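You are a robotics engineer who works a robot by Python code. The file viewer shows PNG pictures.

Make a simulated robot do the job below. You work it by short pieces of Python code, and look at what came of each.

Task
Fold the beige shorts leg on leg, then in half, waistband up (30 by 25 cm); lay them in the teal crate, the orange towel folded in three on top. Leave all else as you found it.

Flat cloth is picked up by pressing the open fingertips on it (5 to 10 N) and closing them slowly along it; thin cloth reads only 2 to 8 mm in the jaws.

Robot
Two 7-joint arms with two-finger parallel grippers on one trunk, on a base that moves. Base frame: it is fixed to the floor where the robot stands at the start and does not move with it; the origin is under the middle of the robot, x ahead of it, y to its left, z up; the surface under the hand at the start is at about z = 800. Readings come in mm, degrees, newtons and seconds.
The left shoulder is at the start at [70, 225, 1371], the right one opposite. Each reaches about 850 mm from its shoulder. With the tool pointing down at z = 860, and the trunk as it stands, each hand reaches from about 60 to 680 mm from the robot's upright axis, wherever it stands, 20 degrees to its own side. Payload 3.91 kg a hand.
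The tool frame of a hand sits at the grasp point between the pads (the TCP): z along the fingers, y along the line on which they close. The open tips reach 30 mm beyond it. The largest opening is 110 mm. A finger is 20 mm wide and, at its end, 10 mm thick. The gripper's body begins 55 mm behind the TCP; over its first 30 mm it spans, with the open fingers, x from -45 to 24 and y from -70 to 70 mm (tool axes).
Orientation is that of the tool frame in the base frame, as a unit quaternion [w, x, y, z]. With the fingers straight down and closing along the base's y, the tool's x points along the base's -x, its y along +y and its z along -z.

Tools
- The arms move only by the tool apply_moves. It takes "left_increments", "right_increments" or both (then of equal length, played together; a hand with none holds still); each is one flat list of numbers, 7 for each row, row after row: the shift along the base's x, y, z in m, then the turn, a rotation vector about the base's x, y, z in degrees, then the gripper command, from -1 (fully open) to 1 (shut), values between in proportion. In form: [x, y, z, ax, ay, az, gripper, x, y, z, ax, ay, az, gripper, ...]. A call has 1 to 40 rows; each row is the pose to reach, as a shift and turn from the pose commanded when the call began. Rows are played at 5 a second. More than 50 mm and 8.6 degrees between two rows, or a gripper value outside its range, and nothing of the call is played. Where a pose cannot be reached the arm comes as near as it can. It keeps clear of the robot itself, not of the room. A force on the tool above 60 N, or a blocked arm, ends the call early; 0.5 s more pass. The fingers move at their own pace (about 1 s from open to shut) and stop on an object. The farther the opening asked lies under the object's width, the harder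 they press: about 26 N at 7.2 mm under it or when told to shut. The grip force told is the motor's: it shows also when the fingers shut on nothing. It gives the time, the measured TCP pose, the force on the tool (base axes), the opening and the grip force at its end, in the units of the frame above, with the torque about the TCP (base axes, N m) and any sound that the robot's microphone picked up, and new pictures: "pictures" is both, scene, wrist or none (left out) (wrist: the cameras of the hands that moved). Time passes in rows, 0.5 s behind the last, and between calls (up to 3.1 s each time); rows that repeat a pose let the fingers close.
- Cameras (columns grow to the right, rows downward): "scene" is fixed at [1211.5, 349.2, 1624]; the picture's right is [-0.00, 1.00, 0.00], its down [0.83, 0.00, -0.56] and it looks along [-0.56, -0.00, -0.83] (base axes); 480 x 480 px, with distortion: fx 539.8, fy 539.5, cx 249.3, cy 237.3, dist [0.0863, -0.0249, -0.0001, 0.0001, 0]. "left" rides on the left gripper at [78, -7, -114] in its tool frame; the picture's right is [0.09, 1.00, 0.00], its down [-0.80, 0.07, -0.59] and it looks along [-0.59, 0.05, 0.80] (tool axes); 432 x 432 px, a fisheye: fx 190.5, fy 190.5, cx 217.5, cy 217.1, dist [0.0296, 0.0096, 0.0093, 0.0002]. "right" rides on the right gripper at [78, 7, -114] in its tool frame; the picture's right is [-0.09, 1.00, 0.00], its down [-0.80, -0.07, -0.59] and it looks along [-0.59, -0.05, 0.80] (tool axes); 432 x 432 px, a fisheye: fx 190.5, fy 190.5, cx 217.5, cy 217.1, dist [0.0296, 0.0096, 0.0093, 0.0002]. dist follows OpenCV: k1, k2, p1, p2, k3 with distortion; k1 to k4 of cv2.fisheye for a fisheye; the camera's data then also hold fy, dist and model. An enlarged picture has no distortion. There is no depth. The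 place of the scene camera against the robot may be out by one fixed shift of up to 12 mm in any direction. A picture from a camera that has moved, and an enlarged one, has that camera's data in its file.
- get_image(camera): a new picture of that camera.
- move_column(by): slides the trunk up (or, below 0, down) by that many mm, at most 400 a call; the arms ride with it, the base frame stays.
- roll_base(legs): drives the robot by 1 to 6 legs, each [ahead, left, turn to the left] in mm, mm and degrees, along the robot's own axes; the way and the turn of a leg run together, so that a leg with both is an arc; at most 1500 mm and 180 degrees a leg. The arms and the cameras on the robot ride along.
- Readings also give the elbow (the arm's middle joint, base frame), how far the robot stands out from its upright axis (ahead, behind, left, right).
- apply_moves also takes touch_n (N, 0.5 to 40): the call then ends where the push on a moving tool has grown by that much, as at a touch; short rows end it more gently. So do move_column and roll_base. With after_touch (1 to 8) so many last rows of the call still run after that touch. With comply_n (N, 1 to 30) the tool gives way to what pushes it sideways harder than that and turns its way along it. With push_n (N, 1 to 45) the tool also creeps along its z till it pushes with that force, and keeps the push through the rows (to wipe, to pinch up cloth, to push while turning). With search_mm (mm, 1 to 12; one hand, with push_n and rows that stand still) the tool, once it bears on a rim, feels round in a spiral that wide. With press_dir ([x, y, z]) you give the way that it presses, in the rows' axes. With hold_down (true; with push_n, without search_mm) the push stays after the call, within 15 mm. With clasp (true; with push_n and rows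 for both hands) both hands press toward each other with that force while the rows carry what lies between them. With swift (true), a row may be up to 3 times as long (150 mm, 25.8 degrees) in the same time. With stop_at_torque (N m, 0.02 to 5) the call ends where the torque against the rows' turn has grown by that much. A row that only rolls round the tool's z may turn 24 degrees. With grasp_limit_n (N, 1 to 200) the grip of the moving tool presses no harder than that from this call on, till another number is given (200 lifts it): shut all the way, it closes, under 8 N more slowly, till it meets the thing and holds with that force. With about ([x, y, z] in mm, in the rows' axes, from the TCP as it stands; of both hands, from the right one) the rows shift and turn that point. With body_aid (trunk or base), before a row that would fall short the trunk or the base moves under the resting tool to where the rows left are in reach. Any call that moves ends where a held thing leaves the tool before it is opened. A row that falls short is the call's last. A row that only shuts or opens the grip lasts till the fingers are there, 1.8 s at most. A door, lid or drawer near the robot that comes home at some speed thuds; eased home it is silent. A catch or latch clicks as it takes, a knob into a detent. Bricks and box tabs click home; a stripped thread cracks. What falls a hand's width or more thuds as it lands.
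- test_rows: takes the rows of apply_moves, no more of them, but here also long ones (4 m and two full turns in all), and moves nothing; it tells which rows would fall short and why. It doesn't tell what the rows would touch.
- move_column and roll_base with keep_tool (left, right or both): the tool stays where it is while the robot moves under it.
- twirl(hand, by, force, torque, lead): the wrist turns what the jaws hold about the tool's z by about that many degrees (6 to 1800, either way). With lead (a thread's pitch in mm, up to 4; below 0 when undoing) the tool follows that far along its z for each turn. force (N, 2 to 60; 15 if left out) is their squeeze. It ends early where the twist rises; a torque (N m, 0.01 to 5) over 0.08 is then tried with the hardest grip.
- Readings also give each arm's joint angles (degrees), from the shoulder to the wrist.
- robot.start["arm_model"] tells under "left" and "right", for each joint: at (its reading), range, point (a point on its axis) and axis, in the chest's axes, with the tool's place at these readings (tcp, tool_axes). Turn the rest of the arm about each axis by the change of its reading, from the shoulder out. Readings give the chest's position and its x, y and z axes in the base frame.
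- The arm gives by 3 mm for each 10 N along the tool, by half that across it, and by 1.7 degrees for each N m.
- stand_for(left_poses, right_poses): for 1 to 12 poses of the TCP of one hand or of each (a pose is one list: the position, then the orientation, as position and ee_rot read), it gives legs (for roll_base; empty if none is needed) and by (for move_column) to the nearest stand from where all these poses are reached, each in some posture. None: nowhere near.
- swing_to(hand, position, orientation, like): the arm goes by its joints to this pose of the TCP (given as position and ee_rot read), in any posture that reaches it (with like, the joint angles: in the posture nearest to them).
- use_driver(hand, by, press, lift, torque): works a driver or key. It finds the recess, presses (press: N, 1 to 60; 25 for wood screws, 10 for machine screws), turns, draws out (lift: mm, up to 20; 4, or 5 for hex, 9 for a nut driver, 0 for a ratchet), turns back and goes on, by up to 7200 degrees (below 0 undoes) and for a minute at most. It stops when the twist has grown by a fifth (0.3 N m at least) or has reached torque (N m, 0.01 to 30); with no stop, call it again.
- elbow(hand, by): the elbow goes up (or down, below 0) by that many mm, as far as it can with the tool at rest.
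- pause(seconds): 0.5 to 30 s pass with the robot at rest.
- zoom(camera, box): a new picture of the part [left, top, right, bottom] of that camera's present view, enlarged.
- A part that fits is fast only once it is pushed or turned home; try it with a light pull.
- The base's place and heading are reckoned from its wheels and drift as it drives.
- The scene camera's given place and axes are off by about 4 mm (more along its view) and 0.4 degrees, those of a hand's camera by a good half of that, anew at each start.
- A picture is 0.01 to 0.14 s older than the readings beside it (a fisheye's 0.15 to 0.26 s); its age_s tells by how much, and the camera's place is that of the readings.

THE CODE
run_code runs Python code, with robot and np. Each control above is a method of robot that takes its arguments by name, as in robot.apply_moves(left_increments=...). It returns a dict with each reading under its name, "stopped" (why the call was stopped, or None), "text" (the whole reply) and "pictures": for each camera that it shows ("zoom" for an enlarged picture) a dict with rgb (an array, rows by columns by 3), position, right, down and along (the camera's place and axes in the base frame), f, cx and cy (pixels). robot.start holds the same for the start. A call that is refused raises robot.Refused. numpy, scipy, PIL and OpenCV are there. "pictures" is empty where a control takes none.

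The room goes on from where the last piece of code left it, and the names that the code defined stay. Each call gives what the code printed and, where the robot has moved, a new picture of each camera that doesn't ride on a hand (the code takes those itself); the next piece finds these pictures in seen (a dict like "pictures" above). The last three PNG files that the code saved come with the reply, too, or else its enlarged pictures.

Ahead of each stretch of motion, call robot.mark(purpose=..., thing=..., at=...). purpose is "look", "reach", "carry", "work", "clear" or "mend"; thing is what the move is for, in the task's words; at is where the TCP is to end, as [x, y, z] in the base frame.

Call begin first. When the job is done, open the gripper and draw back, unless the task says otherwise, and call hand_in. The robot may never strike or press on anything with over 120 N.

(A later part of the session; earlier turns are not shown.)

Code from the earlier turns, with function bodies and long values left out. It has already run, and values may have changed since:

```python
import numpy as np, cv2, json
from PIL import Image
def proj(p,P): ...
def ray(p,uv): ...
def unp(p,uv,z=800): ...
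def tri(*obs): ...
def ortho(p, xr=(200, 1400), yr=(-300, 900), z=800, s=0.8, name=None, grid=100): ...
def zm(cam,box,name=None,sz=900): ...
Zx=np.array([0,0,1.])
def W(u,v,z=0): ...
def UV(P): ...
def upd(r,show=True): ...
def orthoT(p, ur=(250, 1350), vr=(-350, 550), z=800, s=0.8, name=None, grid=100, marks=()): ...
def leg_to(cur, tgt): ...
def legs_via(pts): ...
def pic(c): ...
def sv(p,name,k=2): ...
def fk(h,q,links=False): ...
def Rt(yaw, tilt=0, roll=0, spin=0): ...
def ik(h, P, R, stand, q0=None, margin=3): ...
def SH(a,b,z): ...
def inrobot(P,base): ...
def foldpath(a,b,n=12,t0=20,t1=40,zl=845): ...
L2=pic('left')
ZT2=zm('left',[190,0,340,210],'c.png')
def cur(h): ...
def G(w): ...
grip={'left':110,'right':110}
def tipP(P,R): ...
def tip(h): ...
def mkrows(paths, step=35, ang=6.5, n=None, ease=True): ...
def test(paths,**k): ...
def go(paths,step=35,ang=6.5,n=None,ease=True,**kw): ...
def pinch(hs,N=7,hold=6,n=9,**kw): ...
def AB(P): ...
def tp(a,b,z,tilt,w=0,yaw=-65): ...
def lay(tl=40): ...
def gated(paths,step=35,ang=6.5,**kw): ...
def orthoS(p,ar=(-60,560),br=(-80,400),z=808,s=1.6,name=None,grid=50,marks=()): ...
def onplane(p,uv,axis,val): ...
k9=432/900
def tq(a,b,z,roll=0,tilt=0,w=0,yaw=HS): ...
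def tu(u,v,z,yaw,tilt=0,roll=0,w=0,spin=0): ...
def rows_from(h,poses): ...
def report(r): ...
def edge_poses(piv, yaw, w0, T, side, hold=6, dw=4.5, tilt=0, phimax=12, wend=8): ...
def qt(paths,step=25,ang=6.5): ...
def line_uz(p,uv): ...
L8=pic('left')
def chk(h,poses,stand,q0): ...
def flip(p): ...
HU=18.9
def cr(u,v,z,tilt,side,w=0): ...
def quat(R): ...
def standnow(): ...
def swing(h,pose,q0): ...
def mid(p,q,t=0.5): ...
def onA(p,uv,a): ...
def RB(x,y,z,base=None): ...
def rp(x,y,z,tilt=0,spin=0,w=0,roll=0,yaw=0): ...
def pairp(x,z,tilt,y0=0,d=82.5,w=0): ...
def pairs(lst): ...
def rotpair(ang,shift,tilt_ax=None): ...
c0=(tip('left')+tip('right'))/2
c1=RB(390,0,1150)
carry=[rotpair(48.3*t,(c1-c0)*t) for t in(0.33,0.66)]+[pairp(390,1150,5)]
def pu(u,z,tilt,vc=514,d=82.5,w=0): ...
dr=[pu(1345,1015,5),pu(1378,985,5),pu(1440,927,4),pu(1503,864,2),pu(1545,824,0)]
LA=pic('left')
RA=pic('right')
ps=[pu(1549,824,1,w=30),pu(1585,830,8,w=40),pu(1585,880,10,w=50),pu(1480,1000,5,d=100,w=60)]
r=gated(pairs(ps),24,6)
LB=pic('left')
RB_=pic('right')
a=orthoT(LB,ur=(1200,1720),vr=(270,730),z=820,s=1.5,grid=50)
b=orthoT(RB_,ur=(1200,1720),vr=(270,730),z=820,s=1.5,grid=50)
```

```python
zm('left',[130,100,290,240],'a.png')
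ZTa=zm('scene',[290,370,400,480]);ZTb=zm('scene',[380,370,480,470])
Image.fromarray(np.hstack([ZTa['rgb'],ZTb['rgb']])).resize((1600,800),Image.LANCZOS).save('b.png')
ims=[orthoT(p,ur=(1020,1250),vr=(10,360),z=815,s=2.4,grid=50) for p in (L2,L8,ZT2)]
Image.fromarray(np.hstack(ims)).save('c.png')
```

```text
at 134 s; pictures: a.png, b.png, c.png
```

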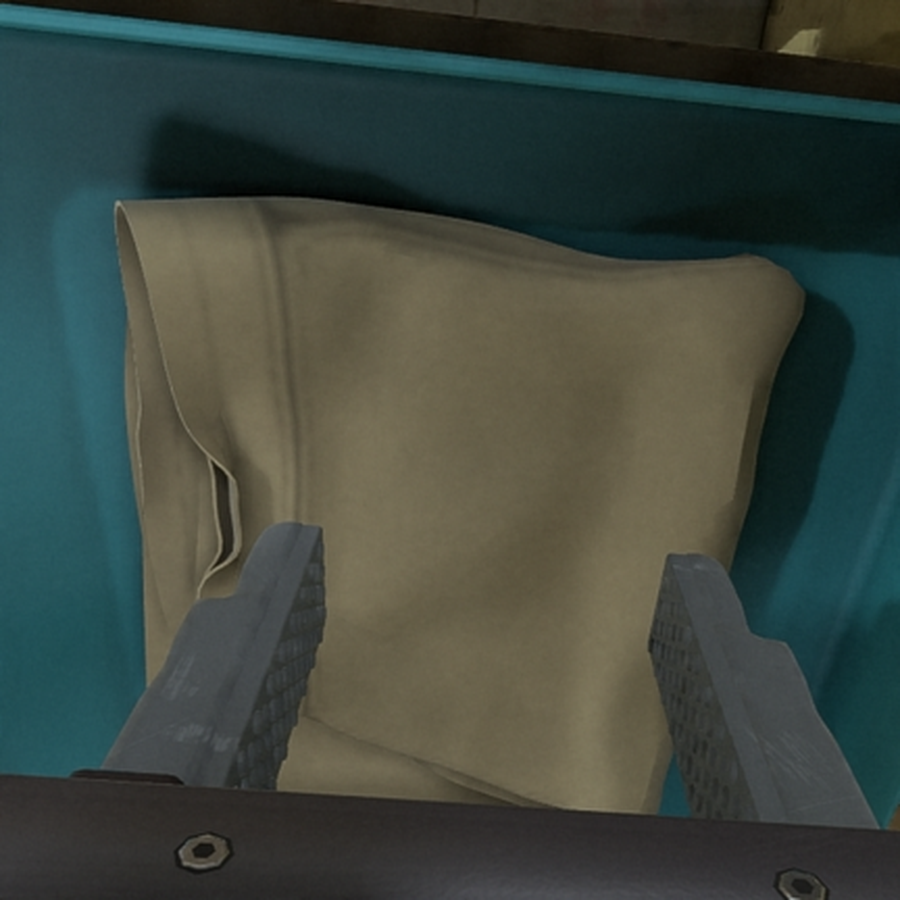

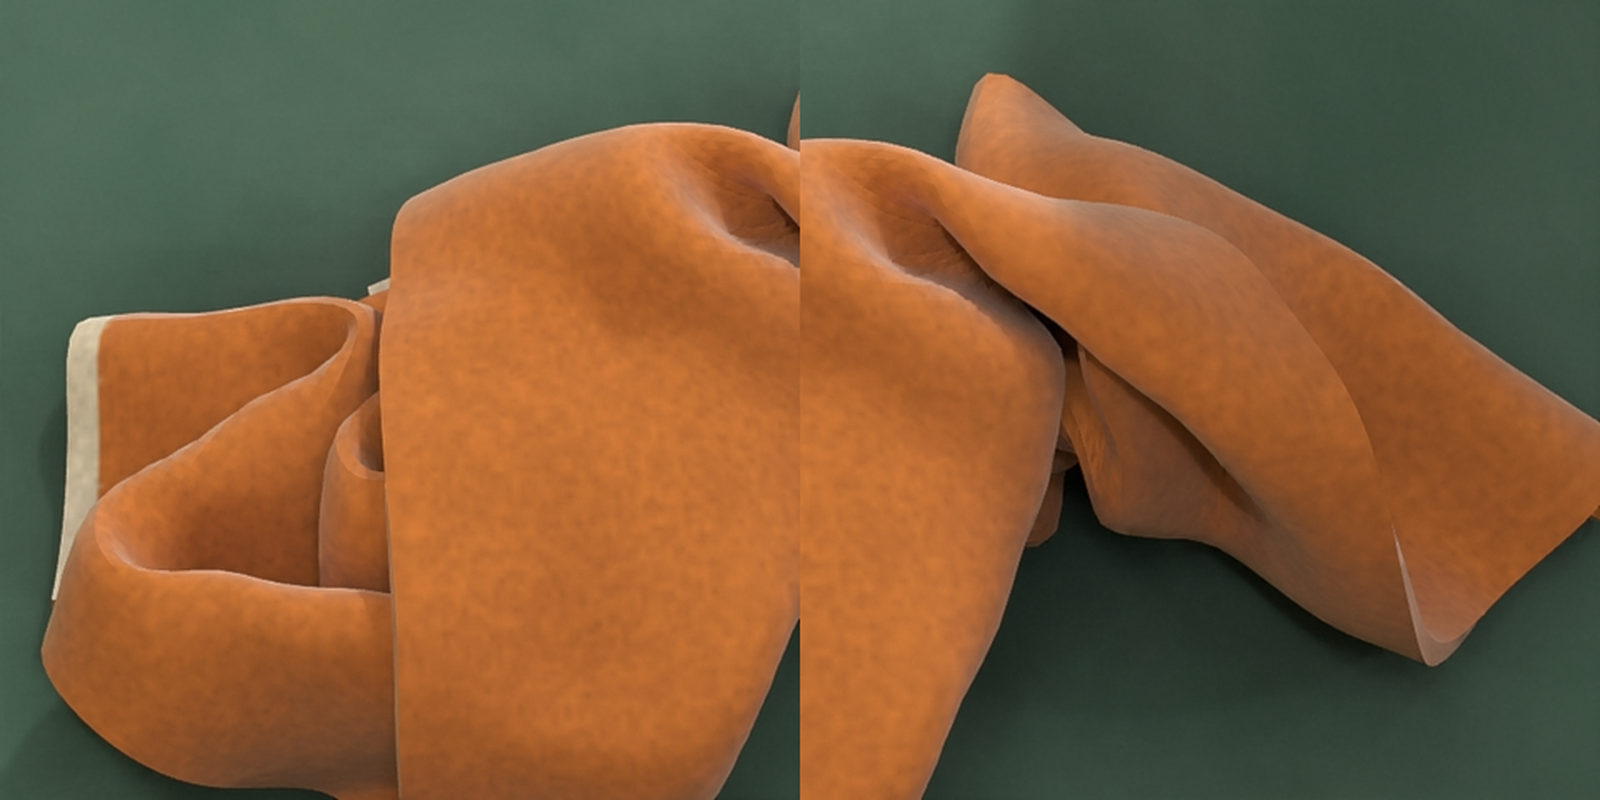

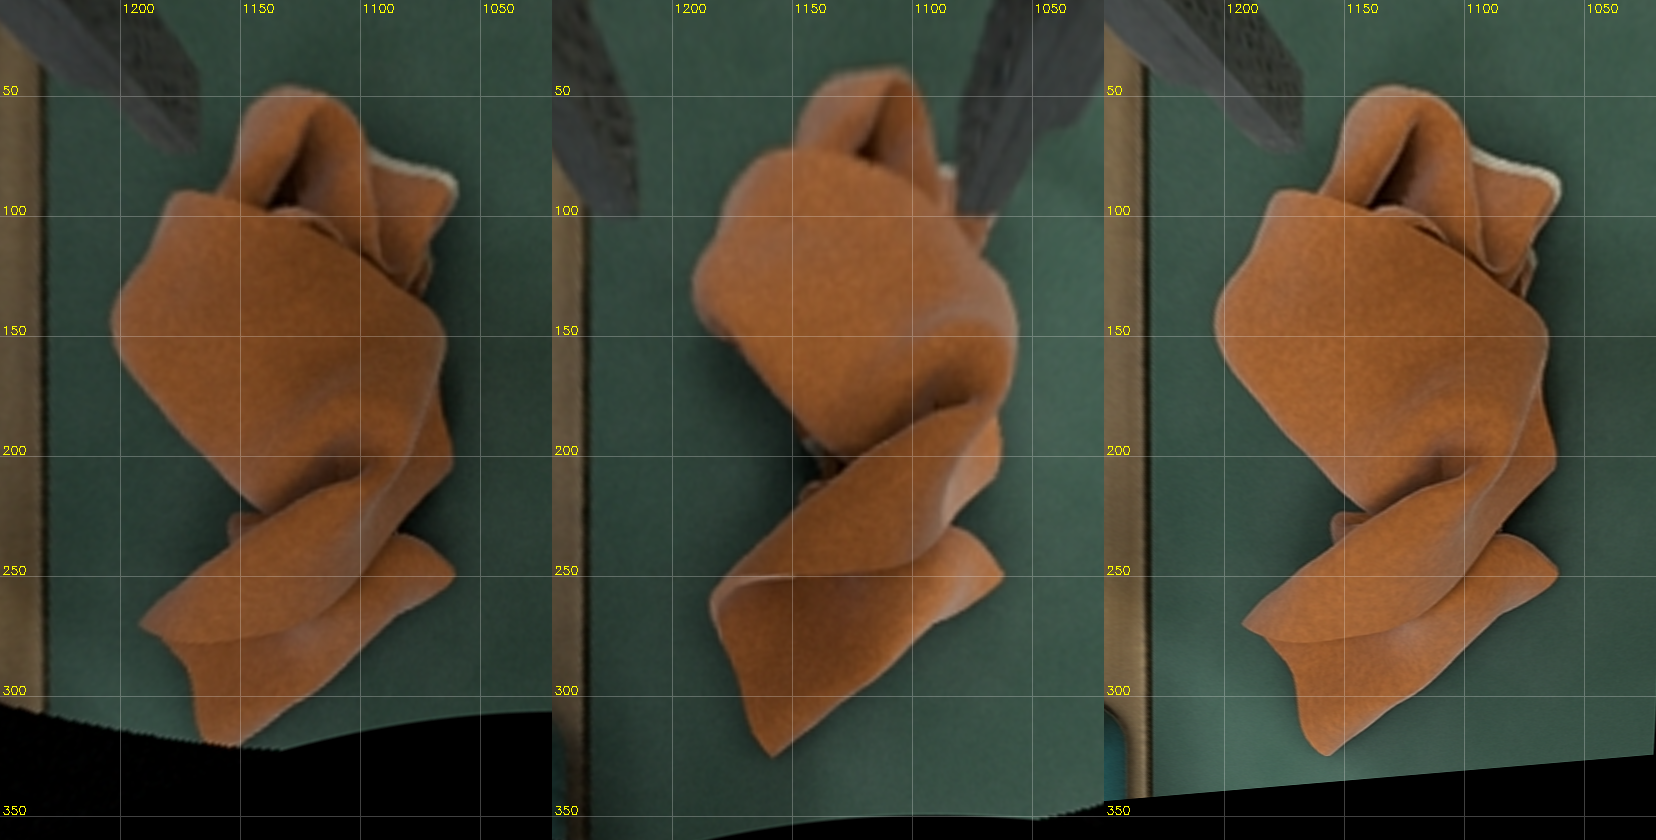

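```python
ks=480/800
for n,a,b in [('corner',(72,330),(76,712)),('band in',(55,595),(124,735)),('edge fold',(345,305),(110,655))]:
    X,e=tri((ZTa,(a[0]*ks,a[1]*ks)),(ZT2,(b[0]*k9,b[1]*k9)));print(n,UV(X).round(),np.round(e,1))
robot.mark(purpose='reach',thing='orange towel, corner',at=[float(x) for x in W(1068,92,840)])
upd(robot.roll_base(legs=legs_via([(890,610,-71.1)])))
LC=pic('left');sv(LC,'a.png')
zm('scene',[280,340,480,480],'b.png')
```

```text
corner [1062.   84.  808.] [0. 0.]
band in [1103.   63.  792.] [2.6 2.6]
edge fold [1080.  131.  835.] [0.7 0.7]
t 137.7 stopped None base [643.0, 863.6, -69.8] uv [888. 609.] chest [644.7, 859.7, 1322.4]
  left uvz [1008.2   88.2 1028.8] F [0.2, -0.5, -0.7] w 60.1 g 0.1 j [103.5, 24.7, -114.3, 91.3, -69.2, 7.3, 67.0] elb [1230.  274. 1380.]
  right uvz [ 806.4   81.6 1029.6] F [-1.0, -1.4, 1.1] w 60.1 g 0.1 j [101.8, 23.2, -111.8, 89.9, -71.0, 5.9, 65.9] elb [ 571.  254. 1373.]
at 138 s; pictures: scene, a.png, b.png
```

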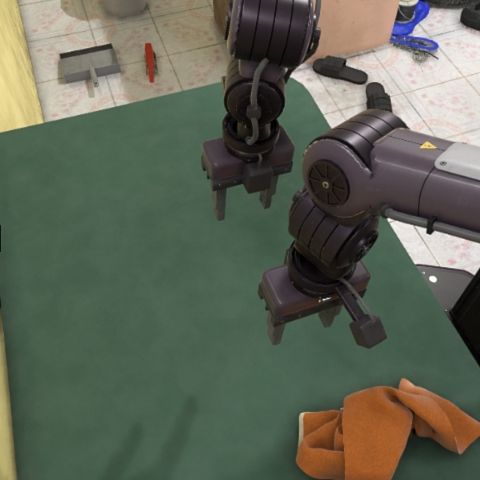

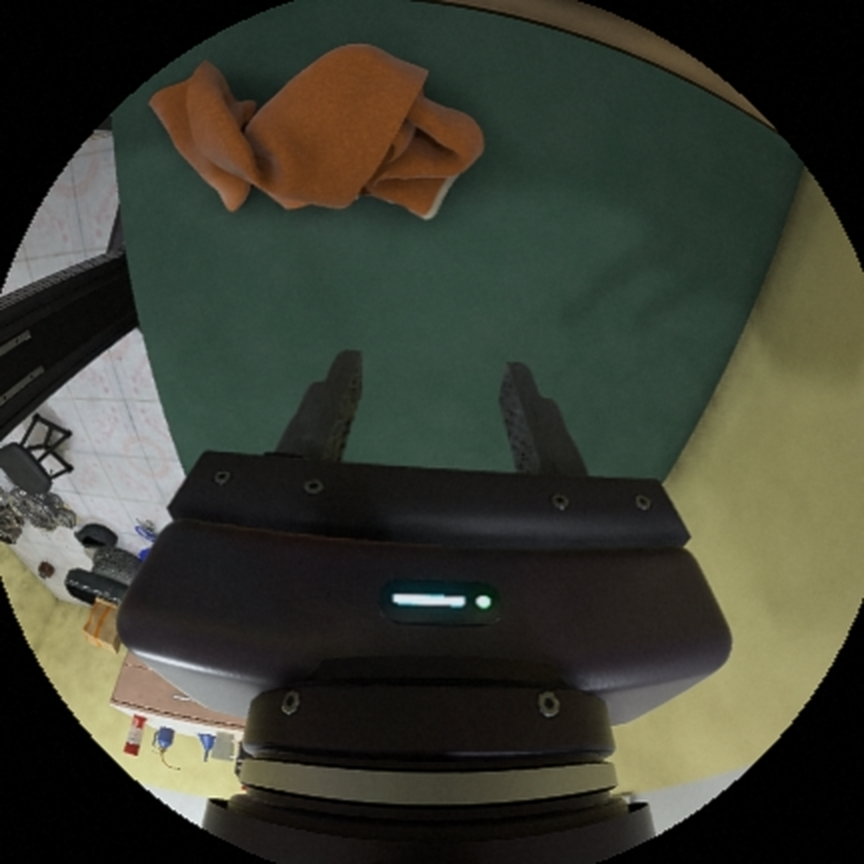

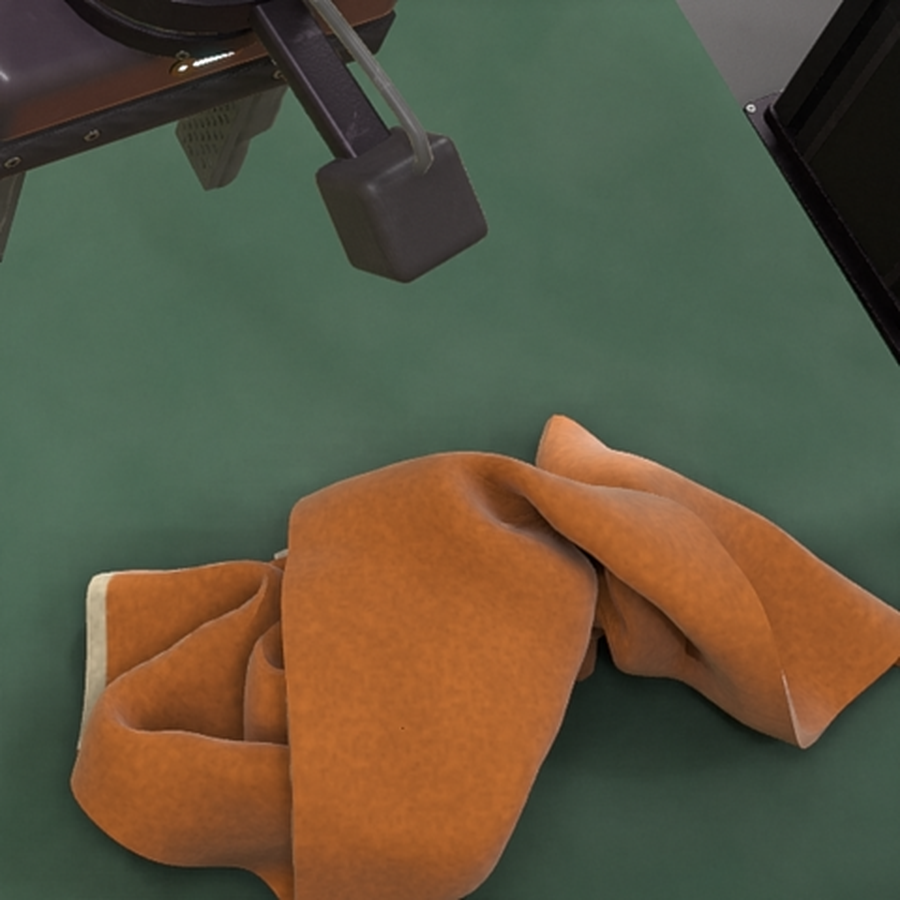

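```python
ZL=zm('left',[170,40,260,130],'a.png')
ZR_=zm('right',[130,190,260,290],'b.png')
orthoT(ZL,ur=(1020,1180),vr=(20,170),z=810,s=5,grid=20,name='c.png')
```

```text
at 138 s; pictures: a.png, b.png, c.png
```

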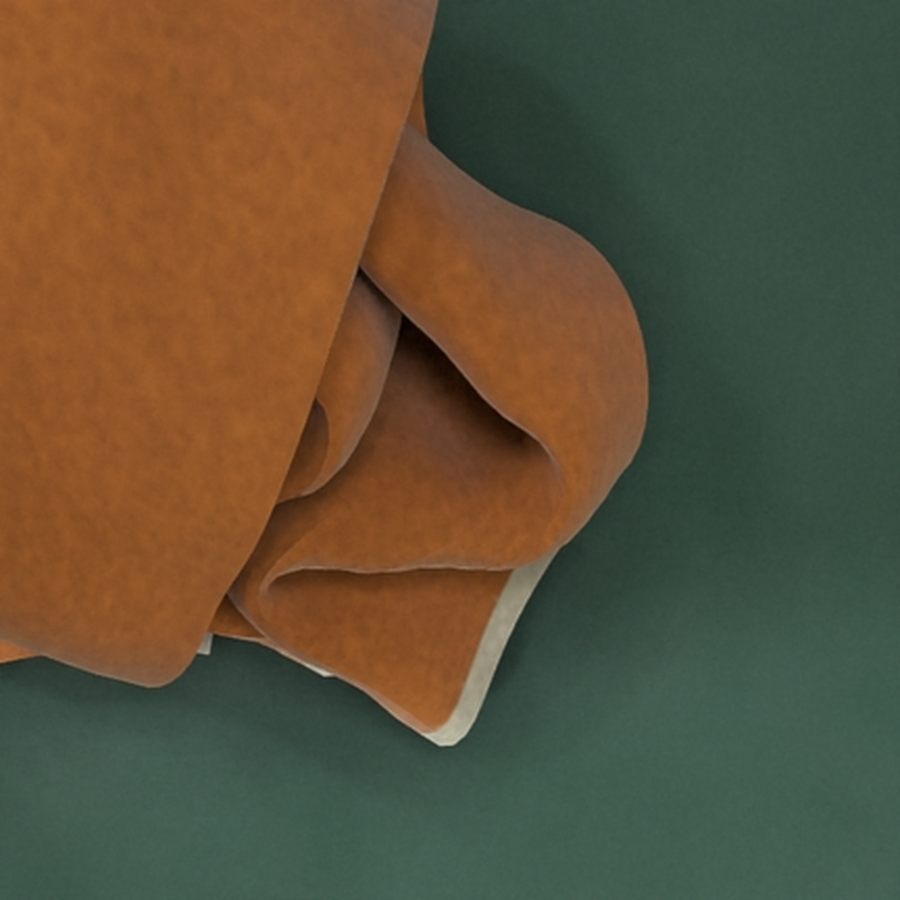

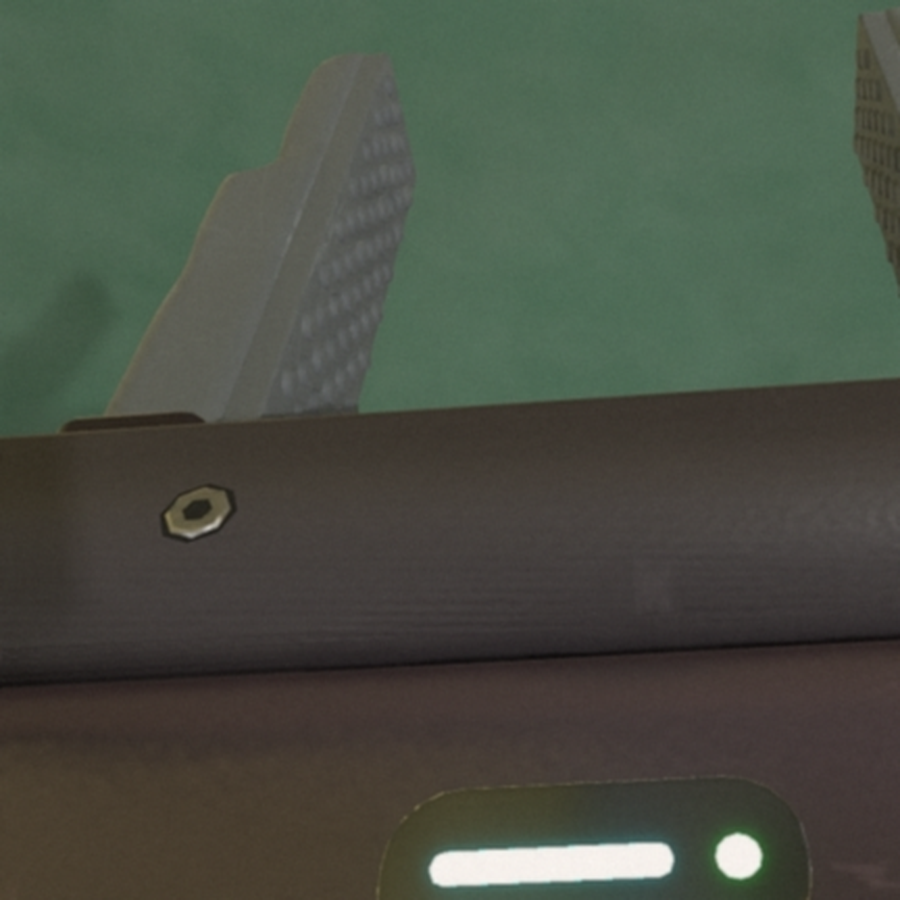

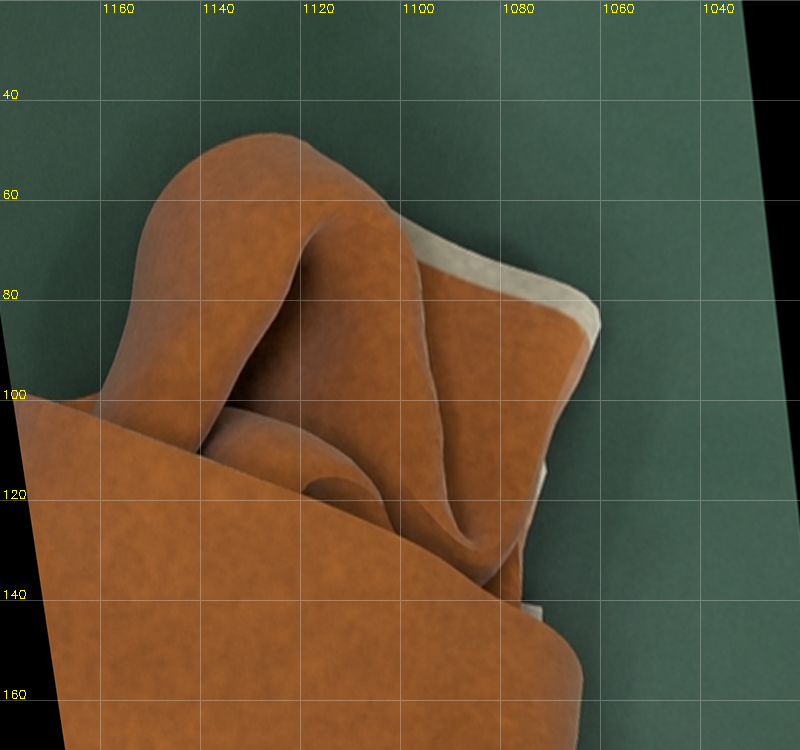

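```python
r=gated({'right':[tu(950,112,870,HU,42,0,44)],'left':[tu(1130,230,1040,-100,5,0,60)]},30,7)
RD=pic('right');sv(RD,'a.png')
uv=proj(RD,W(1072,120,812));print(uv)
x,y=uv;ZRD=zm('right',[int(x-45),int(y-40),int(x+45),int(y+50)],'b.png')
```

```text
t 141.2 stopped None base [643.0, 863.5, -69.8] uv [888. 609.] chest [645.6, 860.5, 1322.8]
  left uvz [1131.1  231.7 1070.2] F [1.2, -1.6, 0.0] w 60.1 g 0.1 j [114.9, 63.4, -115.4, 129.6, -76.4, 3.4, 124.2] elb [1379.  413. 1378.]
  right uvz [929.8 112.  892.1] F [-1.9, 0.1, 2.5] w 44.3 g 0.1 j [70.8, 27.2, -105.5, 80.0, -29.7, 12.8, 53.3] elb [ 551.  273. 1227.]
["left joints allow a turn about the tool's z of: [300.0, -50.0]", "right joints allow a turn about the tool's z of: [170.0, -250.0]"]
[226.25688149 181.73924717]
at 141 s; pictures: scene, a.png, b.png
```

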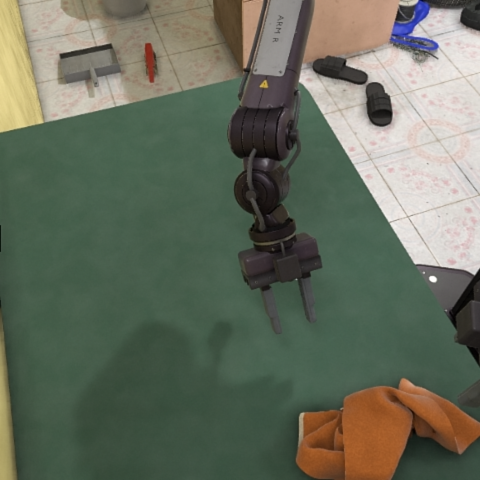

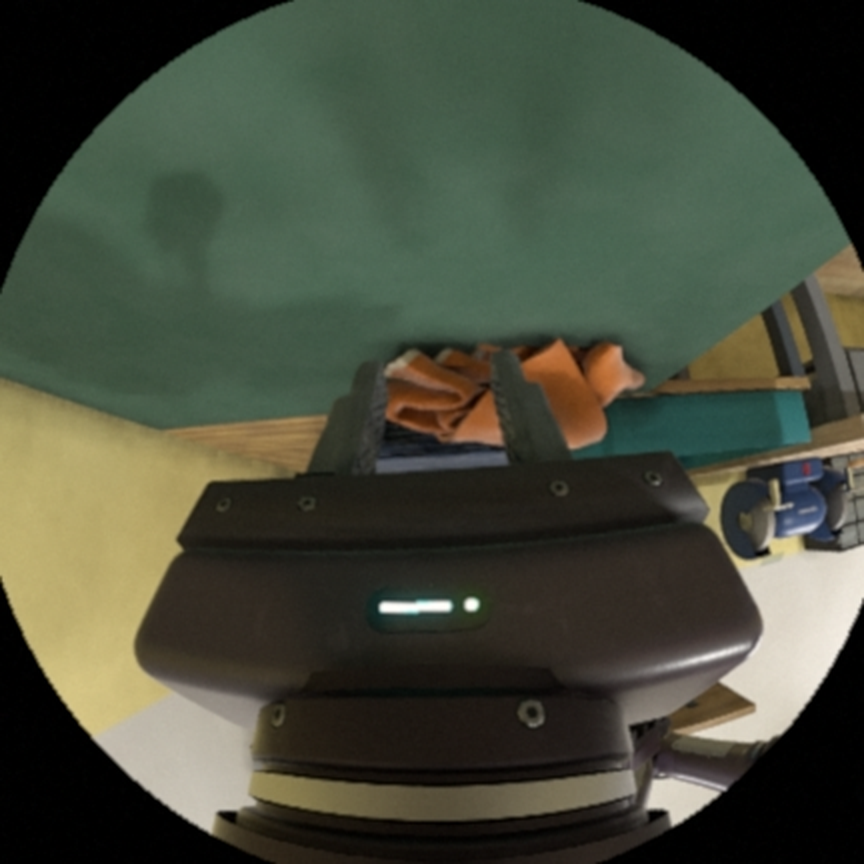

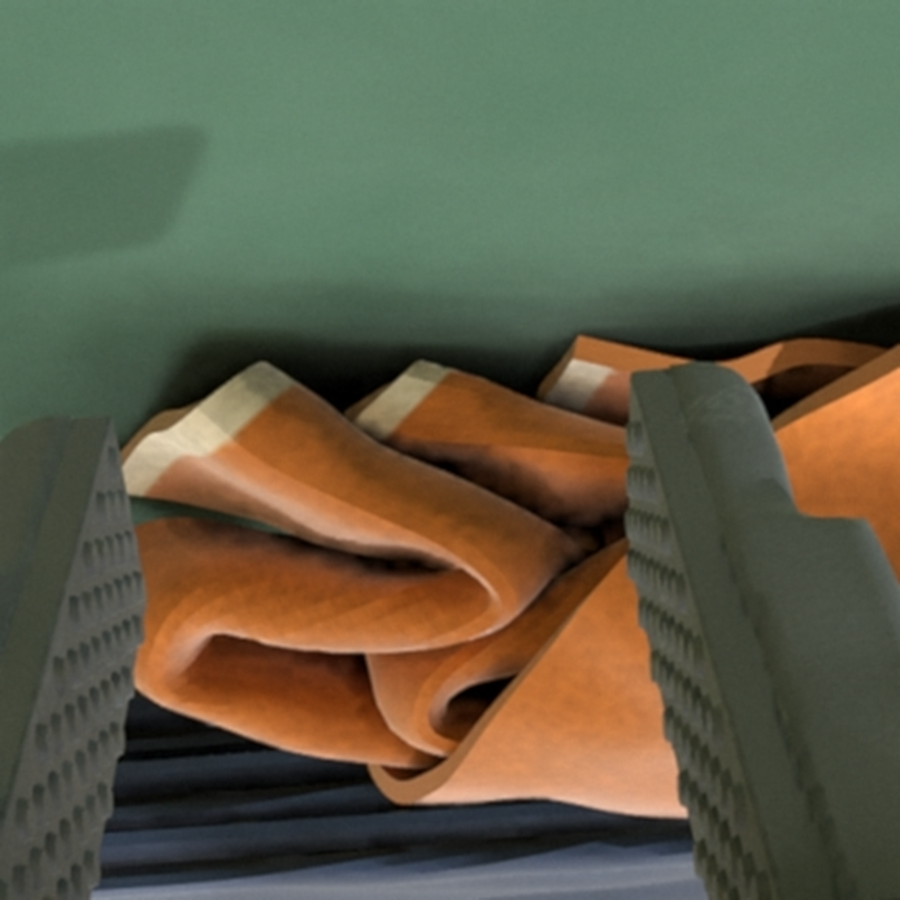

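```python
ps=edge_poses(W(1079,108,814),-3,40,6,+1,hold=7,tilt=12,phimax=12,wend=10,dw=4)
P,R,w=ps[0]
r=gated({'right':[(P-45*R[:,2]-W(15,0,0),R,w),ps[0]]},step=22)
if r:
    robot.mark(purpose='work',thing='orange towel, grip the end band',at=[float(x) for x in ps[-1][0]-8*Zx])
    r=robot.apply_moves(right_increments=rows_from('right',ps),push_n=7);grip['right']=0;report(r)
    print(UV(tip('right')))
zm('right',[150,110,290,250],'a.png');zm('scene',[260,340,400,480],'b.png')
```

```text
NOT RUN: right hand would fall short: row 9, 10, 11 (row 9: the arm would meet the robot's body; short by 13.0 mm and 0.0 degrees; the last pose is in reach with the trunk moved by -100.0 mm; with body_aid the robot looks for a place from which the rows are in reach)
at 141 s; pictures: scene, a.png, b.png
```

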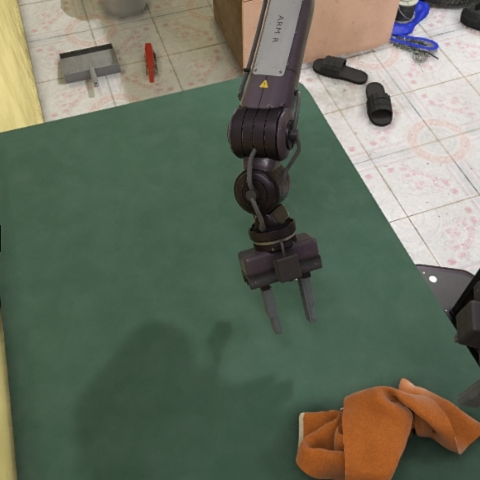

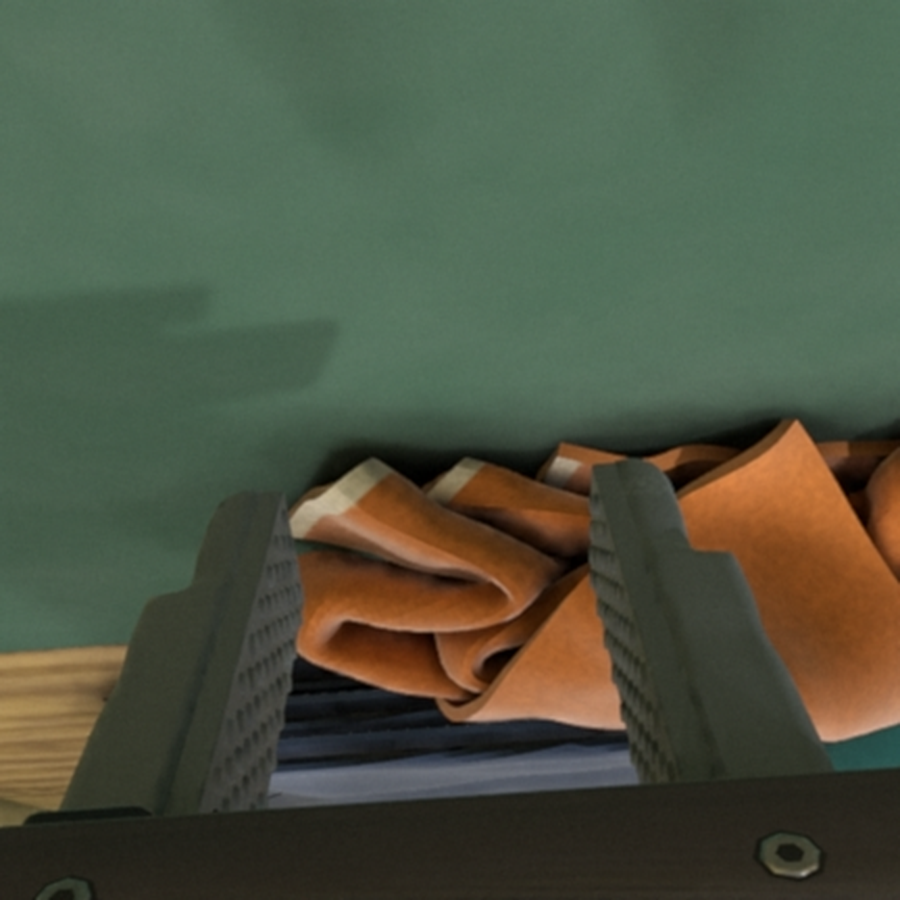

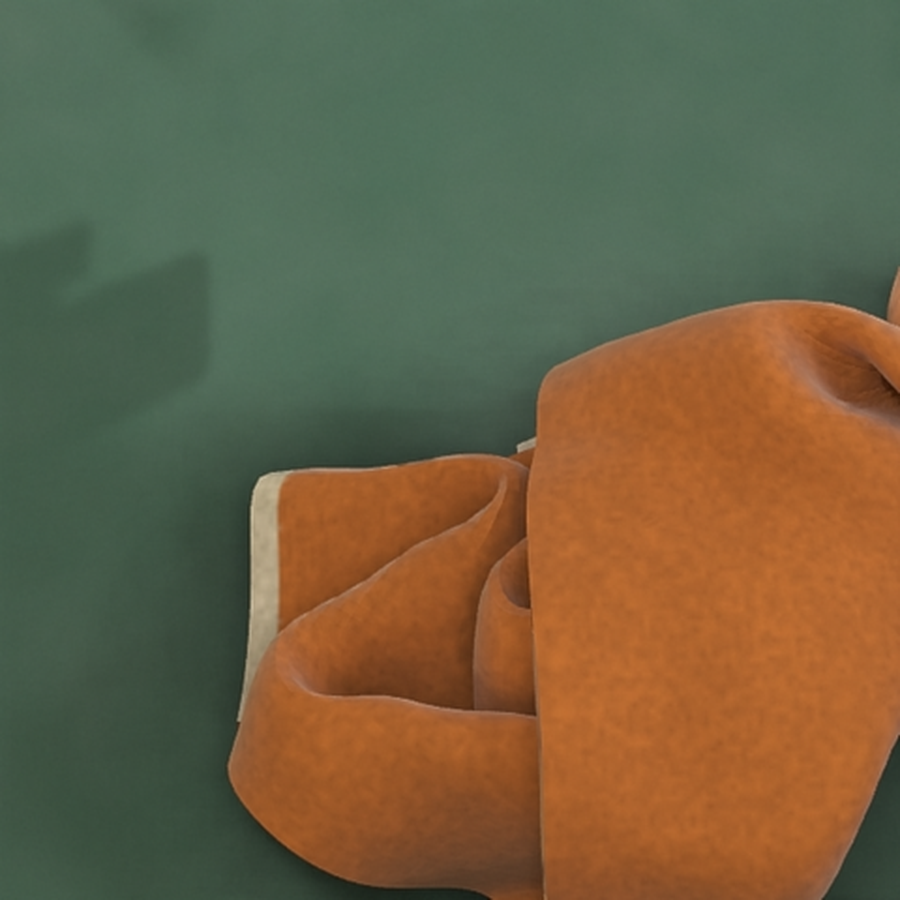

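```python
ZRE=zm('right',[245,150,325,230],'a.png')
LD=pic('left');uv=proj(LD,W(1130,190,830));print(uv);sv(LD,'b.png')
x,y=proj(LD,W(1090,210,820));ZLE=zm('left',[int(x-45),int(y-45),int(x+45),int(y+45)],'c.png')
```

```text
[226.92430887 145.35353815]
at 141 s; pictures: a.png, b.png, c.png
```

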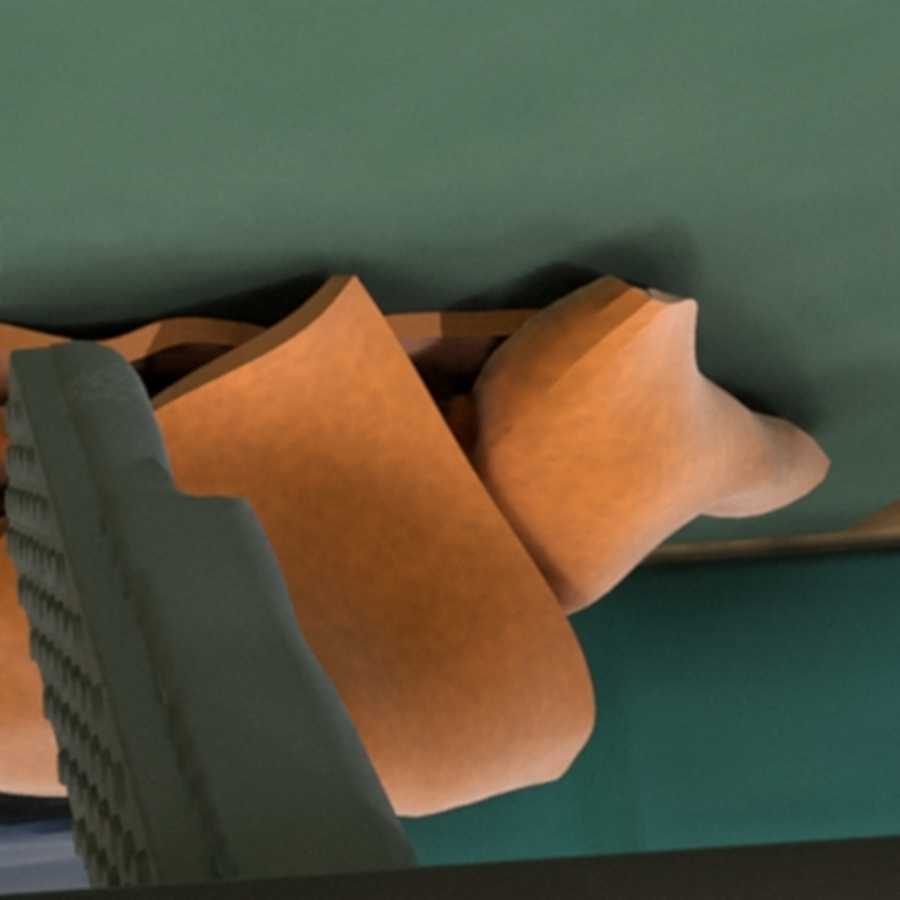

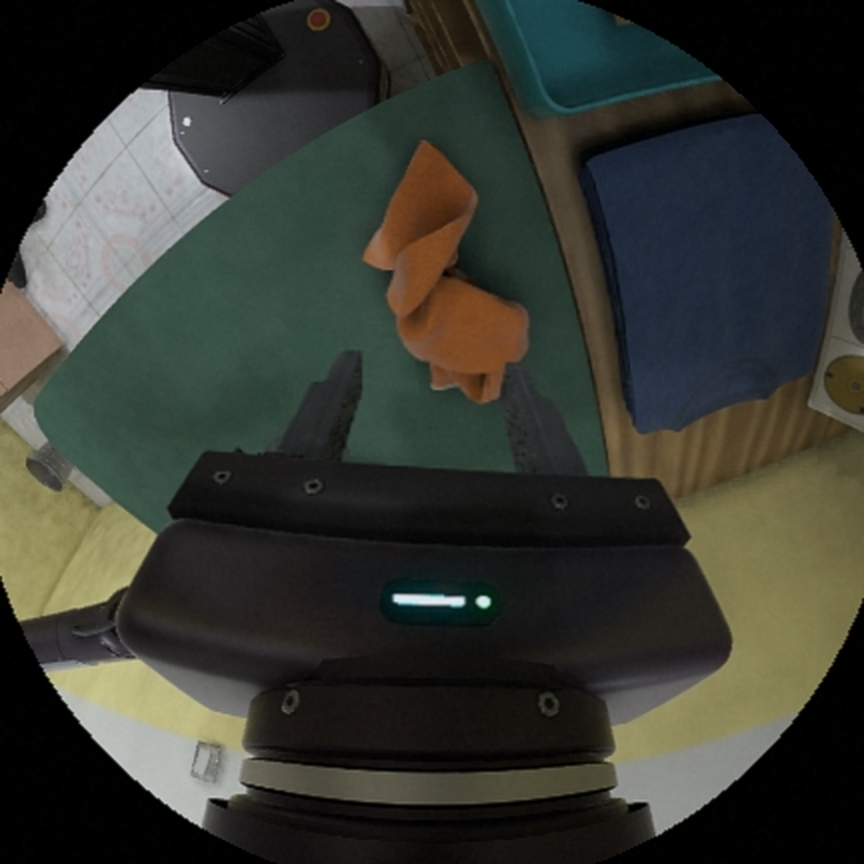

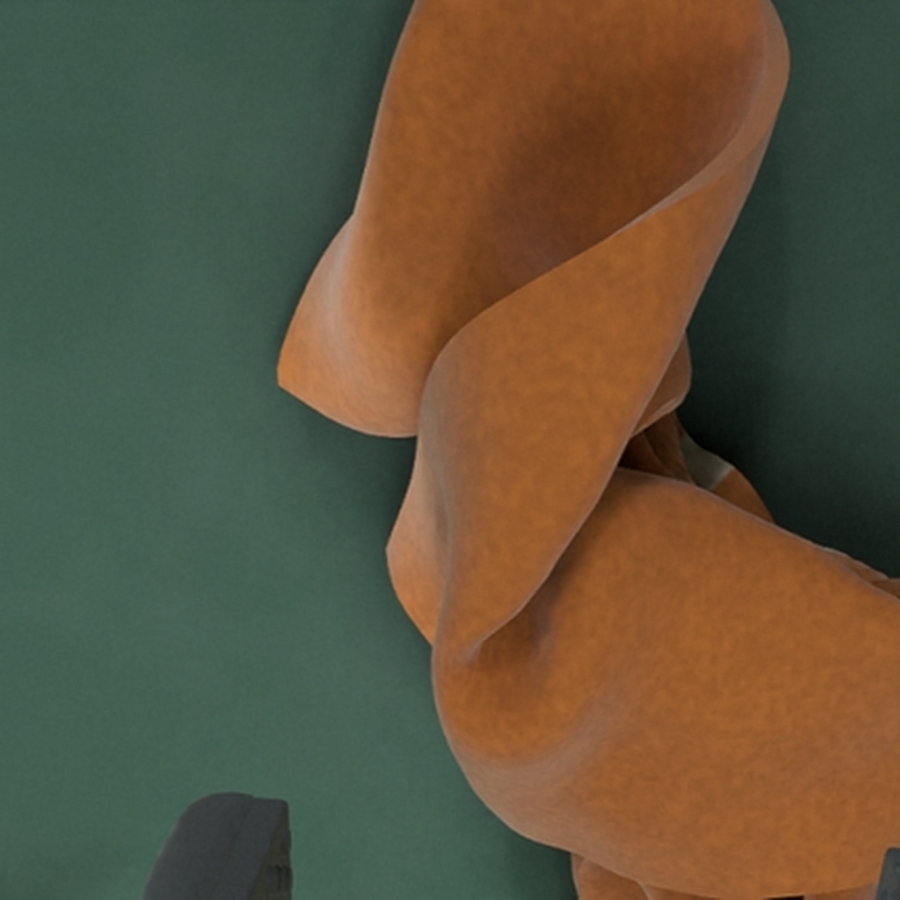

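```python
X,e=tri((ZRE,(355*k9,277*k9)),(ZLE,(388*k9,548*k9)));print('corner',UV(X).round(1),np.round(e,1))
X2,e=tri((ZRE,(355*k9,277*k9)),(ZT2,(92*k9,497*k9)));print('corner',UV(X2).round(1),np.round(e,1))
def curve3d(pa,pts,pb,poly,ka=k9,kb=k9):
    poly=np.array(poly,float);d=np.r_[0,np.cumsum(np.linalg.norm(np.diff(poly,axis=0),axis=1))];s=np.linspace(0,d[-1],150)
    Q=np.c_[np.interp(s,d,poly[:,0]),np.interp(s,d,poly[:,1])];out=[]
    for p in pts:
        res=[tri((pa,np.array(p)*ka),(pb,q*kb)) for q in Q];i=int(np.argmin([r[1][0] for r in res]));out.append(res[i][0]);print(p,UV(res[i][0]).round(),round(res[i][1][0],1))
    return out
print('edge2');curve3d(ZRE,[(385,320),(420,380),(470,460),(560,600)],ZLE,[(388,548),(405,505),(416,470),(420,400),(440,350),(500,300)])
print('edge1');curve3d(ZRE,[(320,320),(270,358),(200,392)],ZT2,[(92,497),(95,530),(97,570),(90,610),(100,635)])
X,e=tri((ZRE,(690*k9,300*k9)),(ZLE,(280*k9,385*k9)));print('bulge tip',UV(X).round(1),np.round(e,1))
print('bottom edge',[UV(unp(ZRE,np.array(p)*k9,802)).round() for p in[(420,315),(520,312),(190,320)]])
```

```text
corner [1062.9  205.   800.3] [0.1 0.1]
corner [1062.3  204.4  800.6] [0.6 0.6]
edge2
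(385, 320) [1071.  211.  805.] 0.0
(420, 380) [1077.  218.  813.] 0.0
(470, 460) [1085.  227.  824.] 0.1
(560, 600) [1110.  248.  843.] 0.0
edge1
(320, 320) [1063.  199.  807.] 0.1
(270, 358) [1065.  191.  812.] 0.1
(200, 392) [1067.  180.  816.] 0.1
bulge tip [1060.1  251.1  810.5] [2.7 2.7]
bottom edge [array([1075.,  219.,  802.]), array([1078.,  236.,  802.]), array([1070.,  180.,  802.])]
at 141 s; pictures: none, as the robot has not moved
```

```python
Rg=Rt(4,48);tgt=W(1077,200,822)+8*Rg[:,2]
print(UV(tgt))
pre=(tipP(tgt-40*Rg[:,2],Rg),Rg,46)
robot.mark(purpose='reach',thing='orange towel, top corner',at=[float(x) for x in tipP(tgt,Rg)])
print(qt({'right':[pre,(tipP(tgt,Rg),Rg,46)]}))
r=gated({'right':[pre]},step=28)
Z=zm('right',[160,120,280,240])
im=cv2.resize(Z['rgb'],(900,900),interpolation=cv2.INTER_CUBIC)
for P,c in[(W(1063,205,800),(0,255,0)),(tgt+23*Rg[:,1],(0,0,255)),(tgt-23*Rg[:,1],(0,0,255))]+[(tgt-8*Rg[:,2]+s*23*Rg[:,1]+t*10*Rg[:,0],(255,255,255)) for s in(1,-1) for t in(1,-1)]:
    x,y=proj(Z,P)/k9;cv2.circle(im,(int(x),int(y)),5,c,-1)
Image.fromarray(im).save('a.png')
```

```text
[1082.74525906  198.47130476  816.64695515]
OK
t 143.1 stopped None base [643.0, 863.5, -69.8] uv [888. 609.] chest [646.1, 861.7, 1322.9]
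  left uvz [1131.5  232.  1070.1] F [1.3, -2.2, -1.0] w 60.1 g 0.0 j [114.8, 63.2, -115.4, 129.5, -76.4, 3.4, 124.2] elb [1379.  412. 1379.]
  right uvz [1032.9  213.   864.1] F [-1.8, -0.2, 1.9] w 44.3 g 0.1 j [56.1, 21.4, -105.3, 91.3, -11.2, -15.8, 60.6] elb [ 580.  298. 1159.]
["right joints allow a turn about the tool's z of: [180.0, -270.0]"]
at 143 s; pictures: scene, a.png
```

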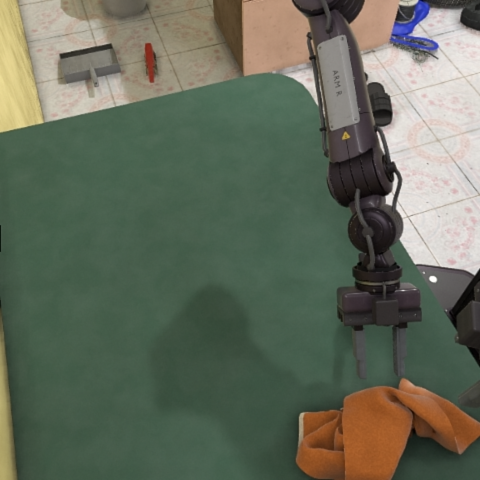

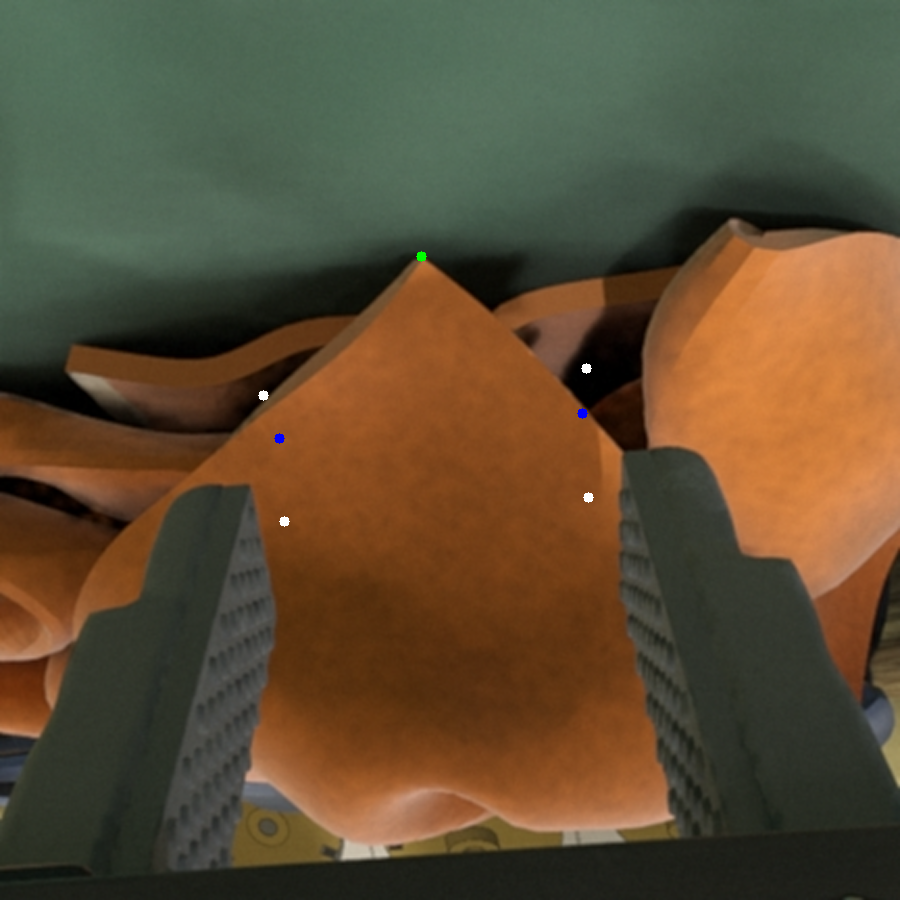

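```python
tgt=W(1076,198.5,821.5)+9*Rg[:,2];Pg=tipP(tgt,Rg)
P0,_=cur('right')
ps=[(P0+(Pg-P0)*t,Rg,46) for t in(0.3,0.6,0.85,1,1)]+[(Pg,Rg,w) for w in(41,36,31,26,21,16,11,5,0,0)]
robot.mark(purpose='work',thing='orange towel, grip the corner',at=[float(x) for x in Pg])
r=robot.apply_moves(right_increments=rows_from('right',ps));grip['right']=0;report(r)
zm('right',[150,100,290,240],'a.png');zm('scene',[330,340,470,480],'b.png')
```

```text
t 152.5 stopped None base [643.0, 863.5, -69.8] uv [888. 609.] chest [646.1, 861.5, 1322.9]
  left uvz [1131.4  231.9 1070.1] F [0.9, -0.4, 0.4] w 60.1 g 0.1 j [114.8, 63.2, -115.4, 129.5, -76.4, 3.4, 124.2] elb [1379.  412. 1379.]
  right uvz [1060.4  202.4  835.6] F [-1.5, -0.2, 1.8] w 6.5 g 7.6 j [53.2, 14.4, -104.8, 80.6, -10.6, -12.7, 59.5] elb [ 615.  300. 1142.]
[]
at 153 s; pictures: scene, a.png, b.png
```

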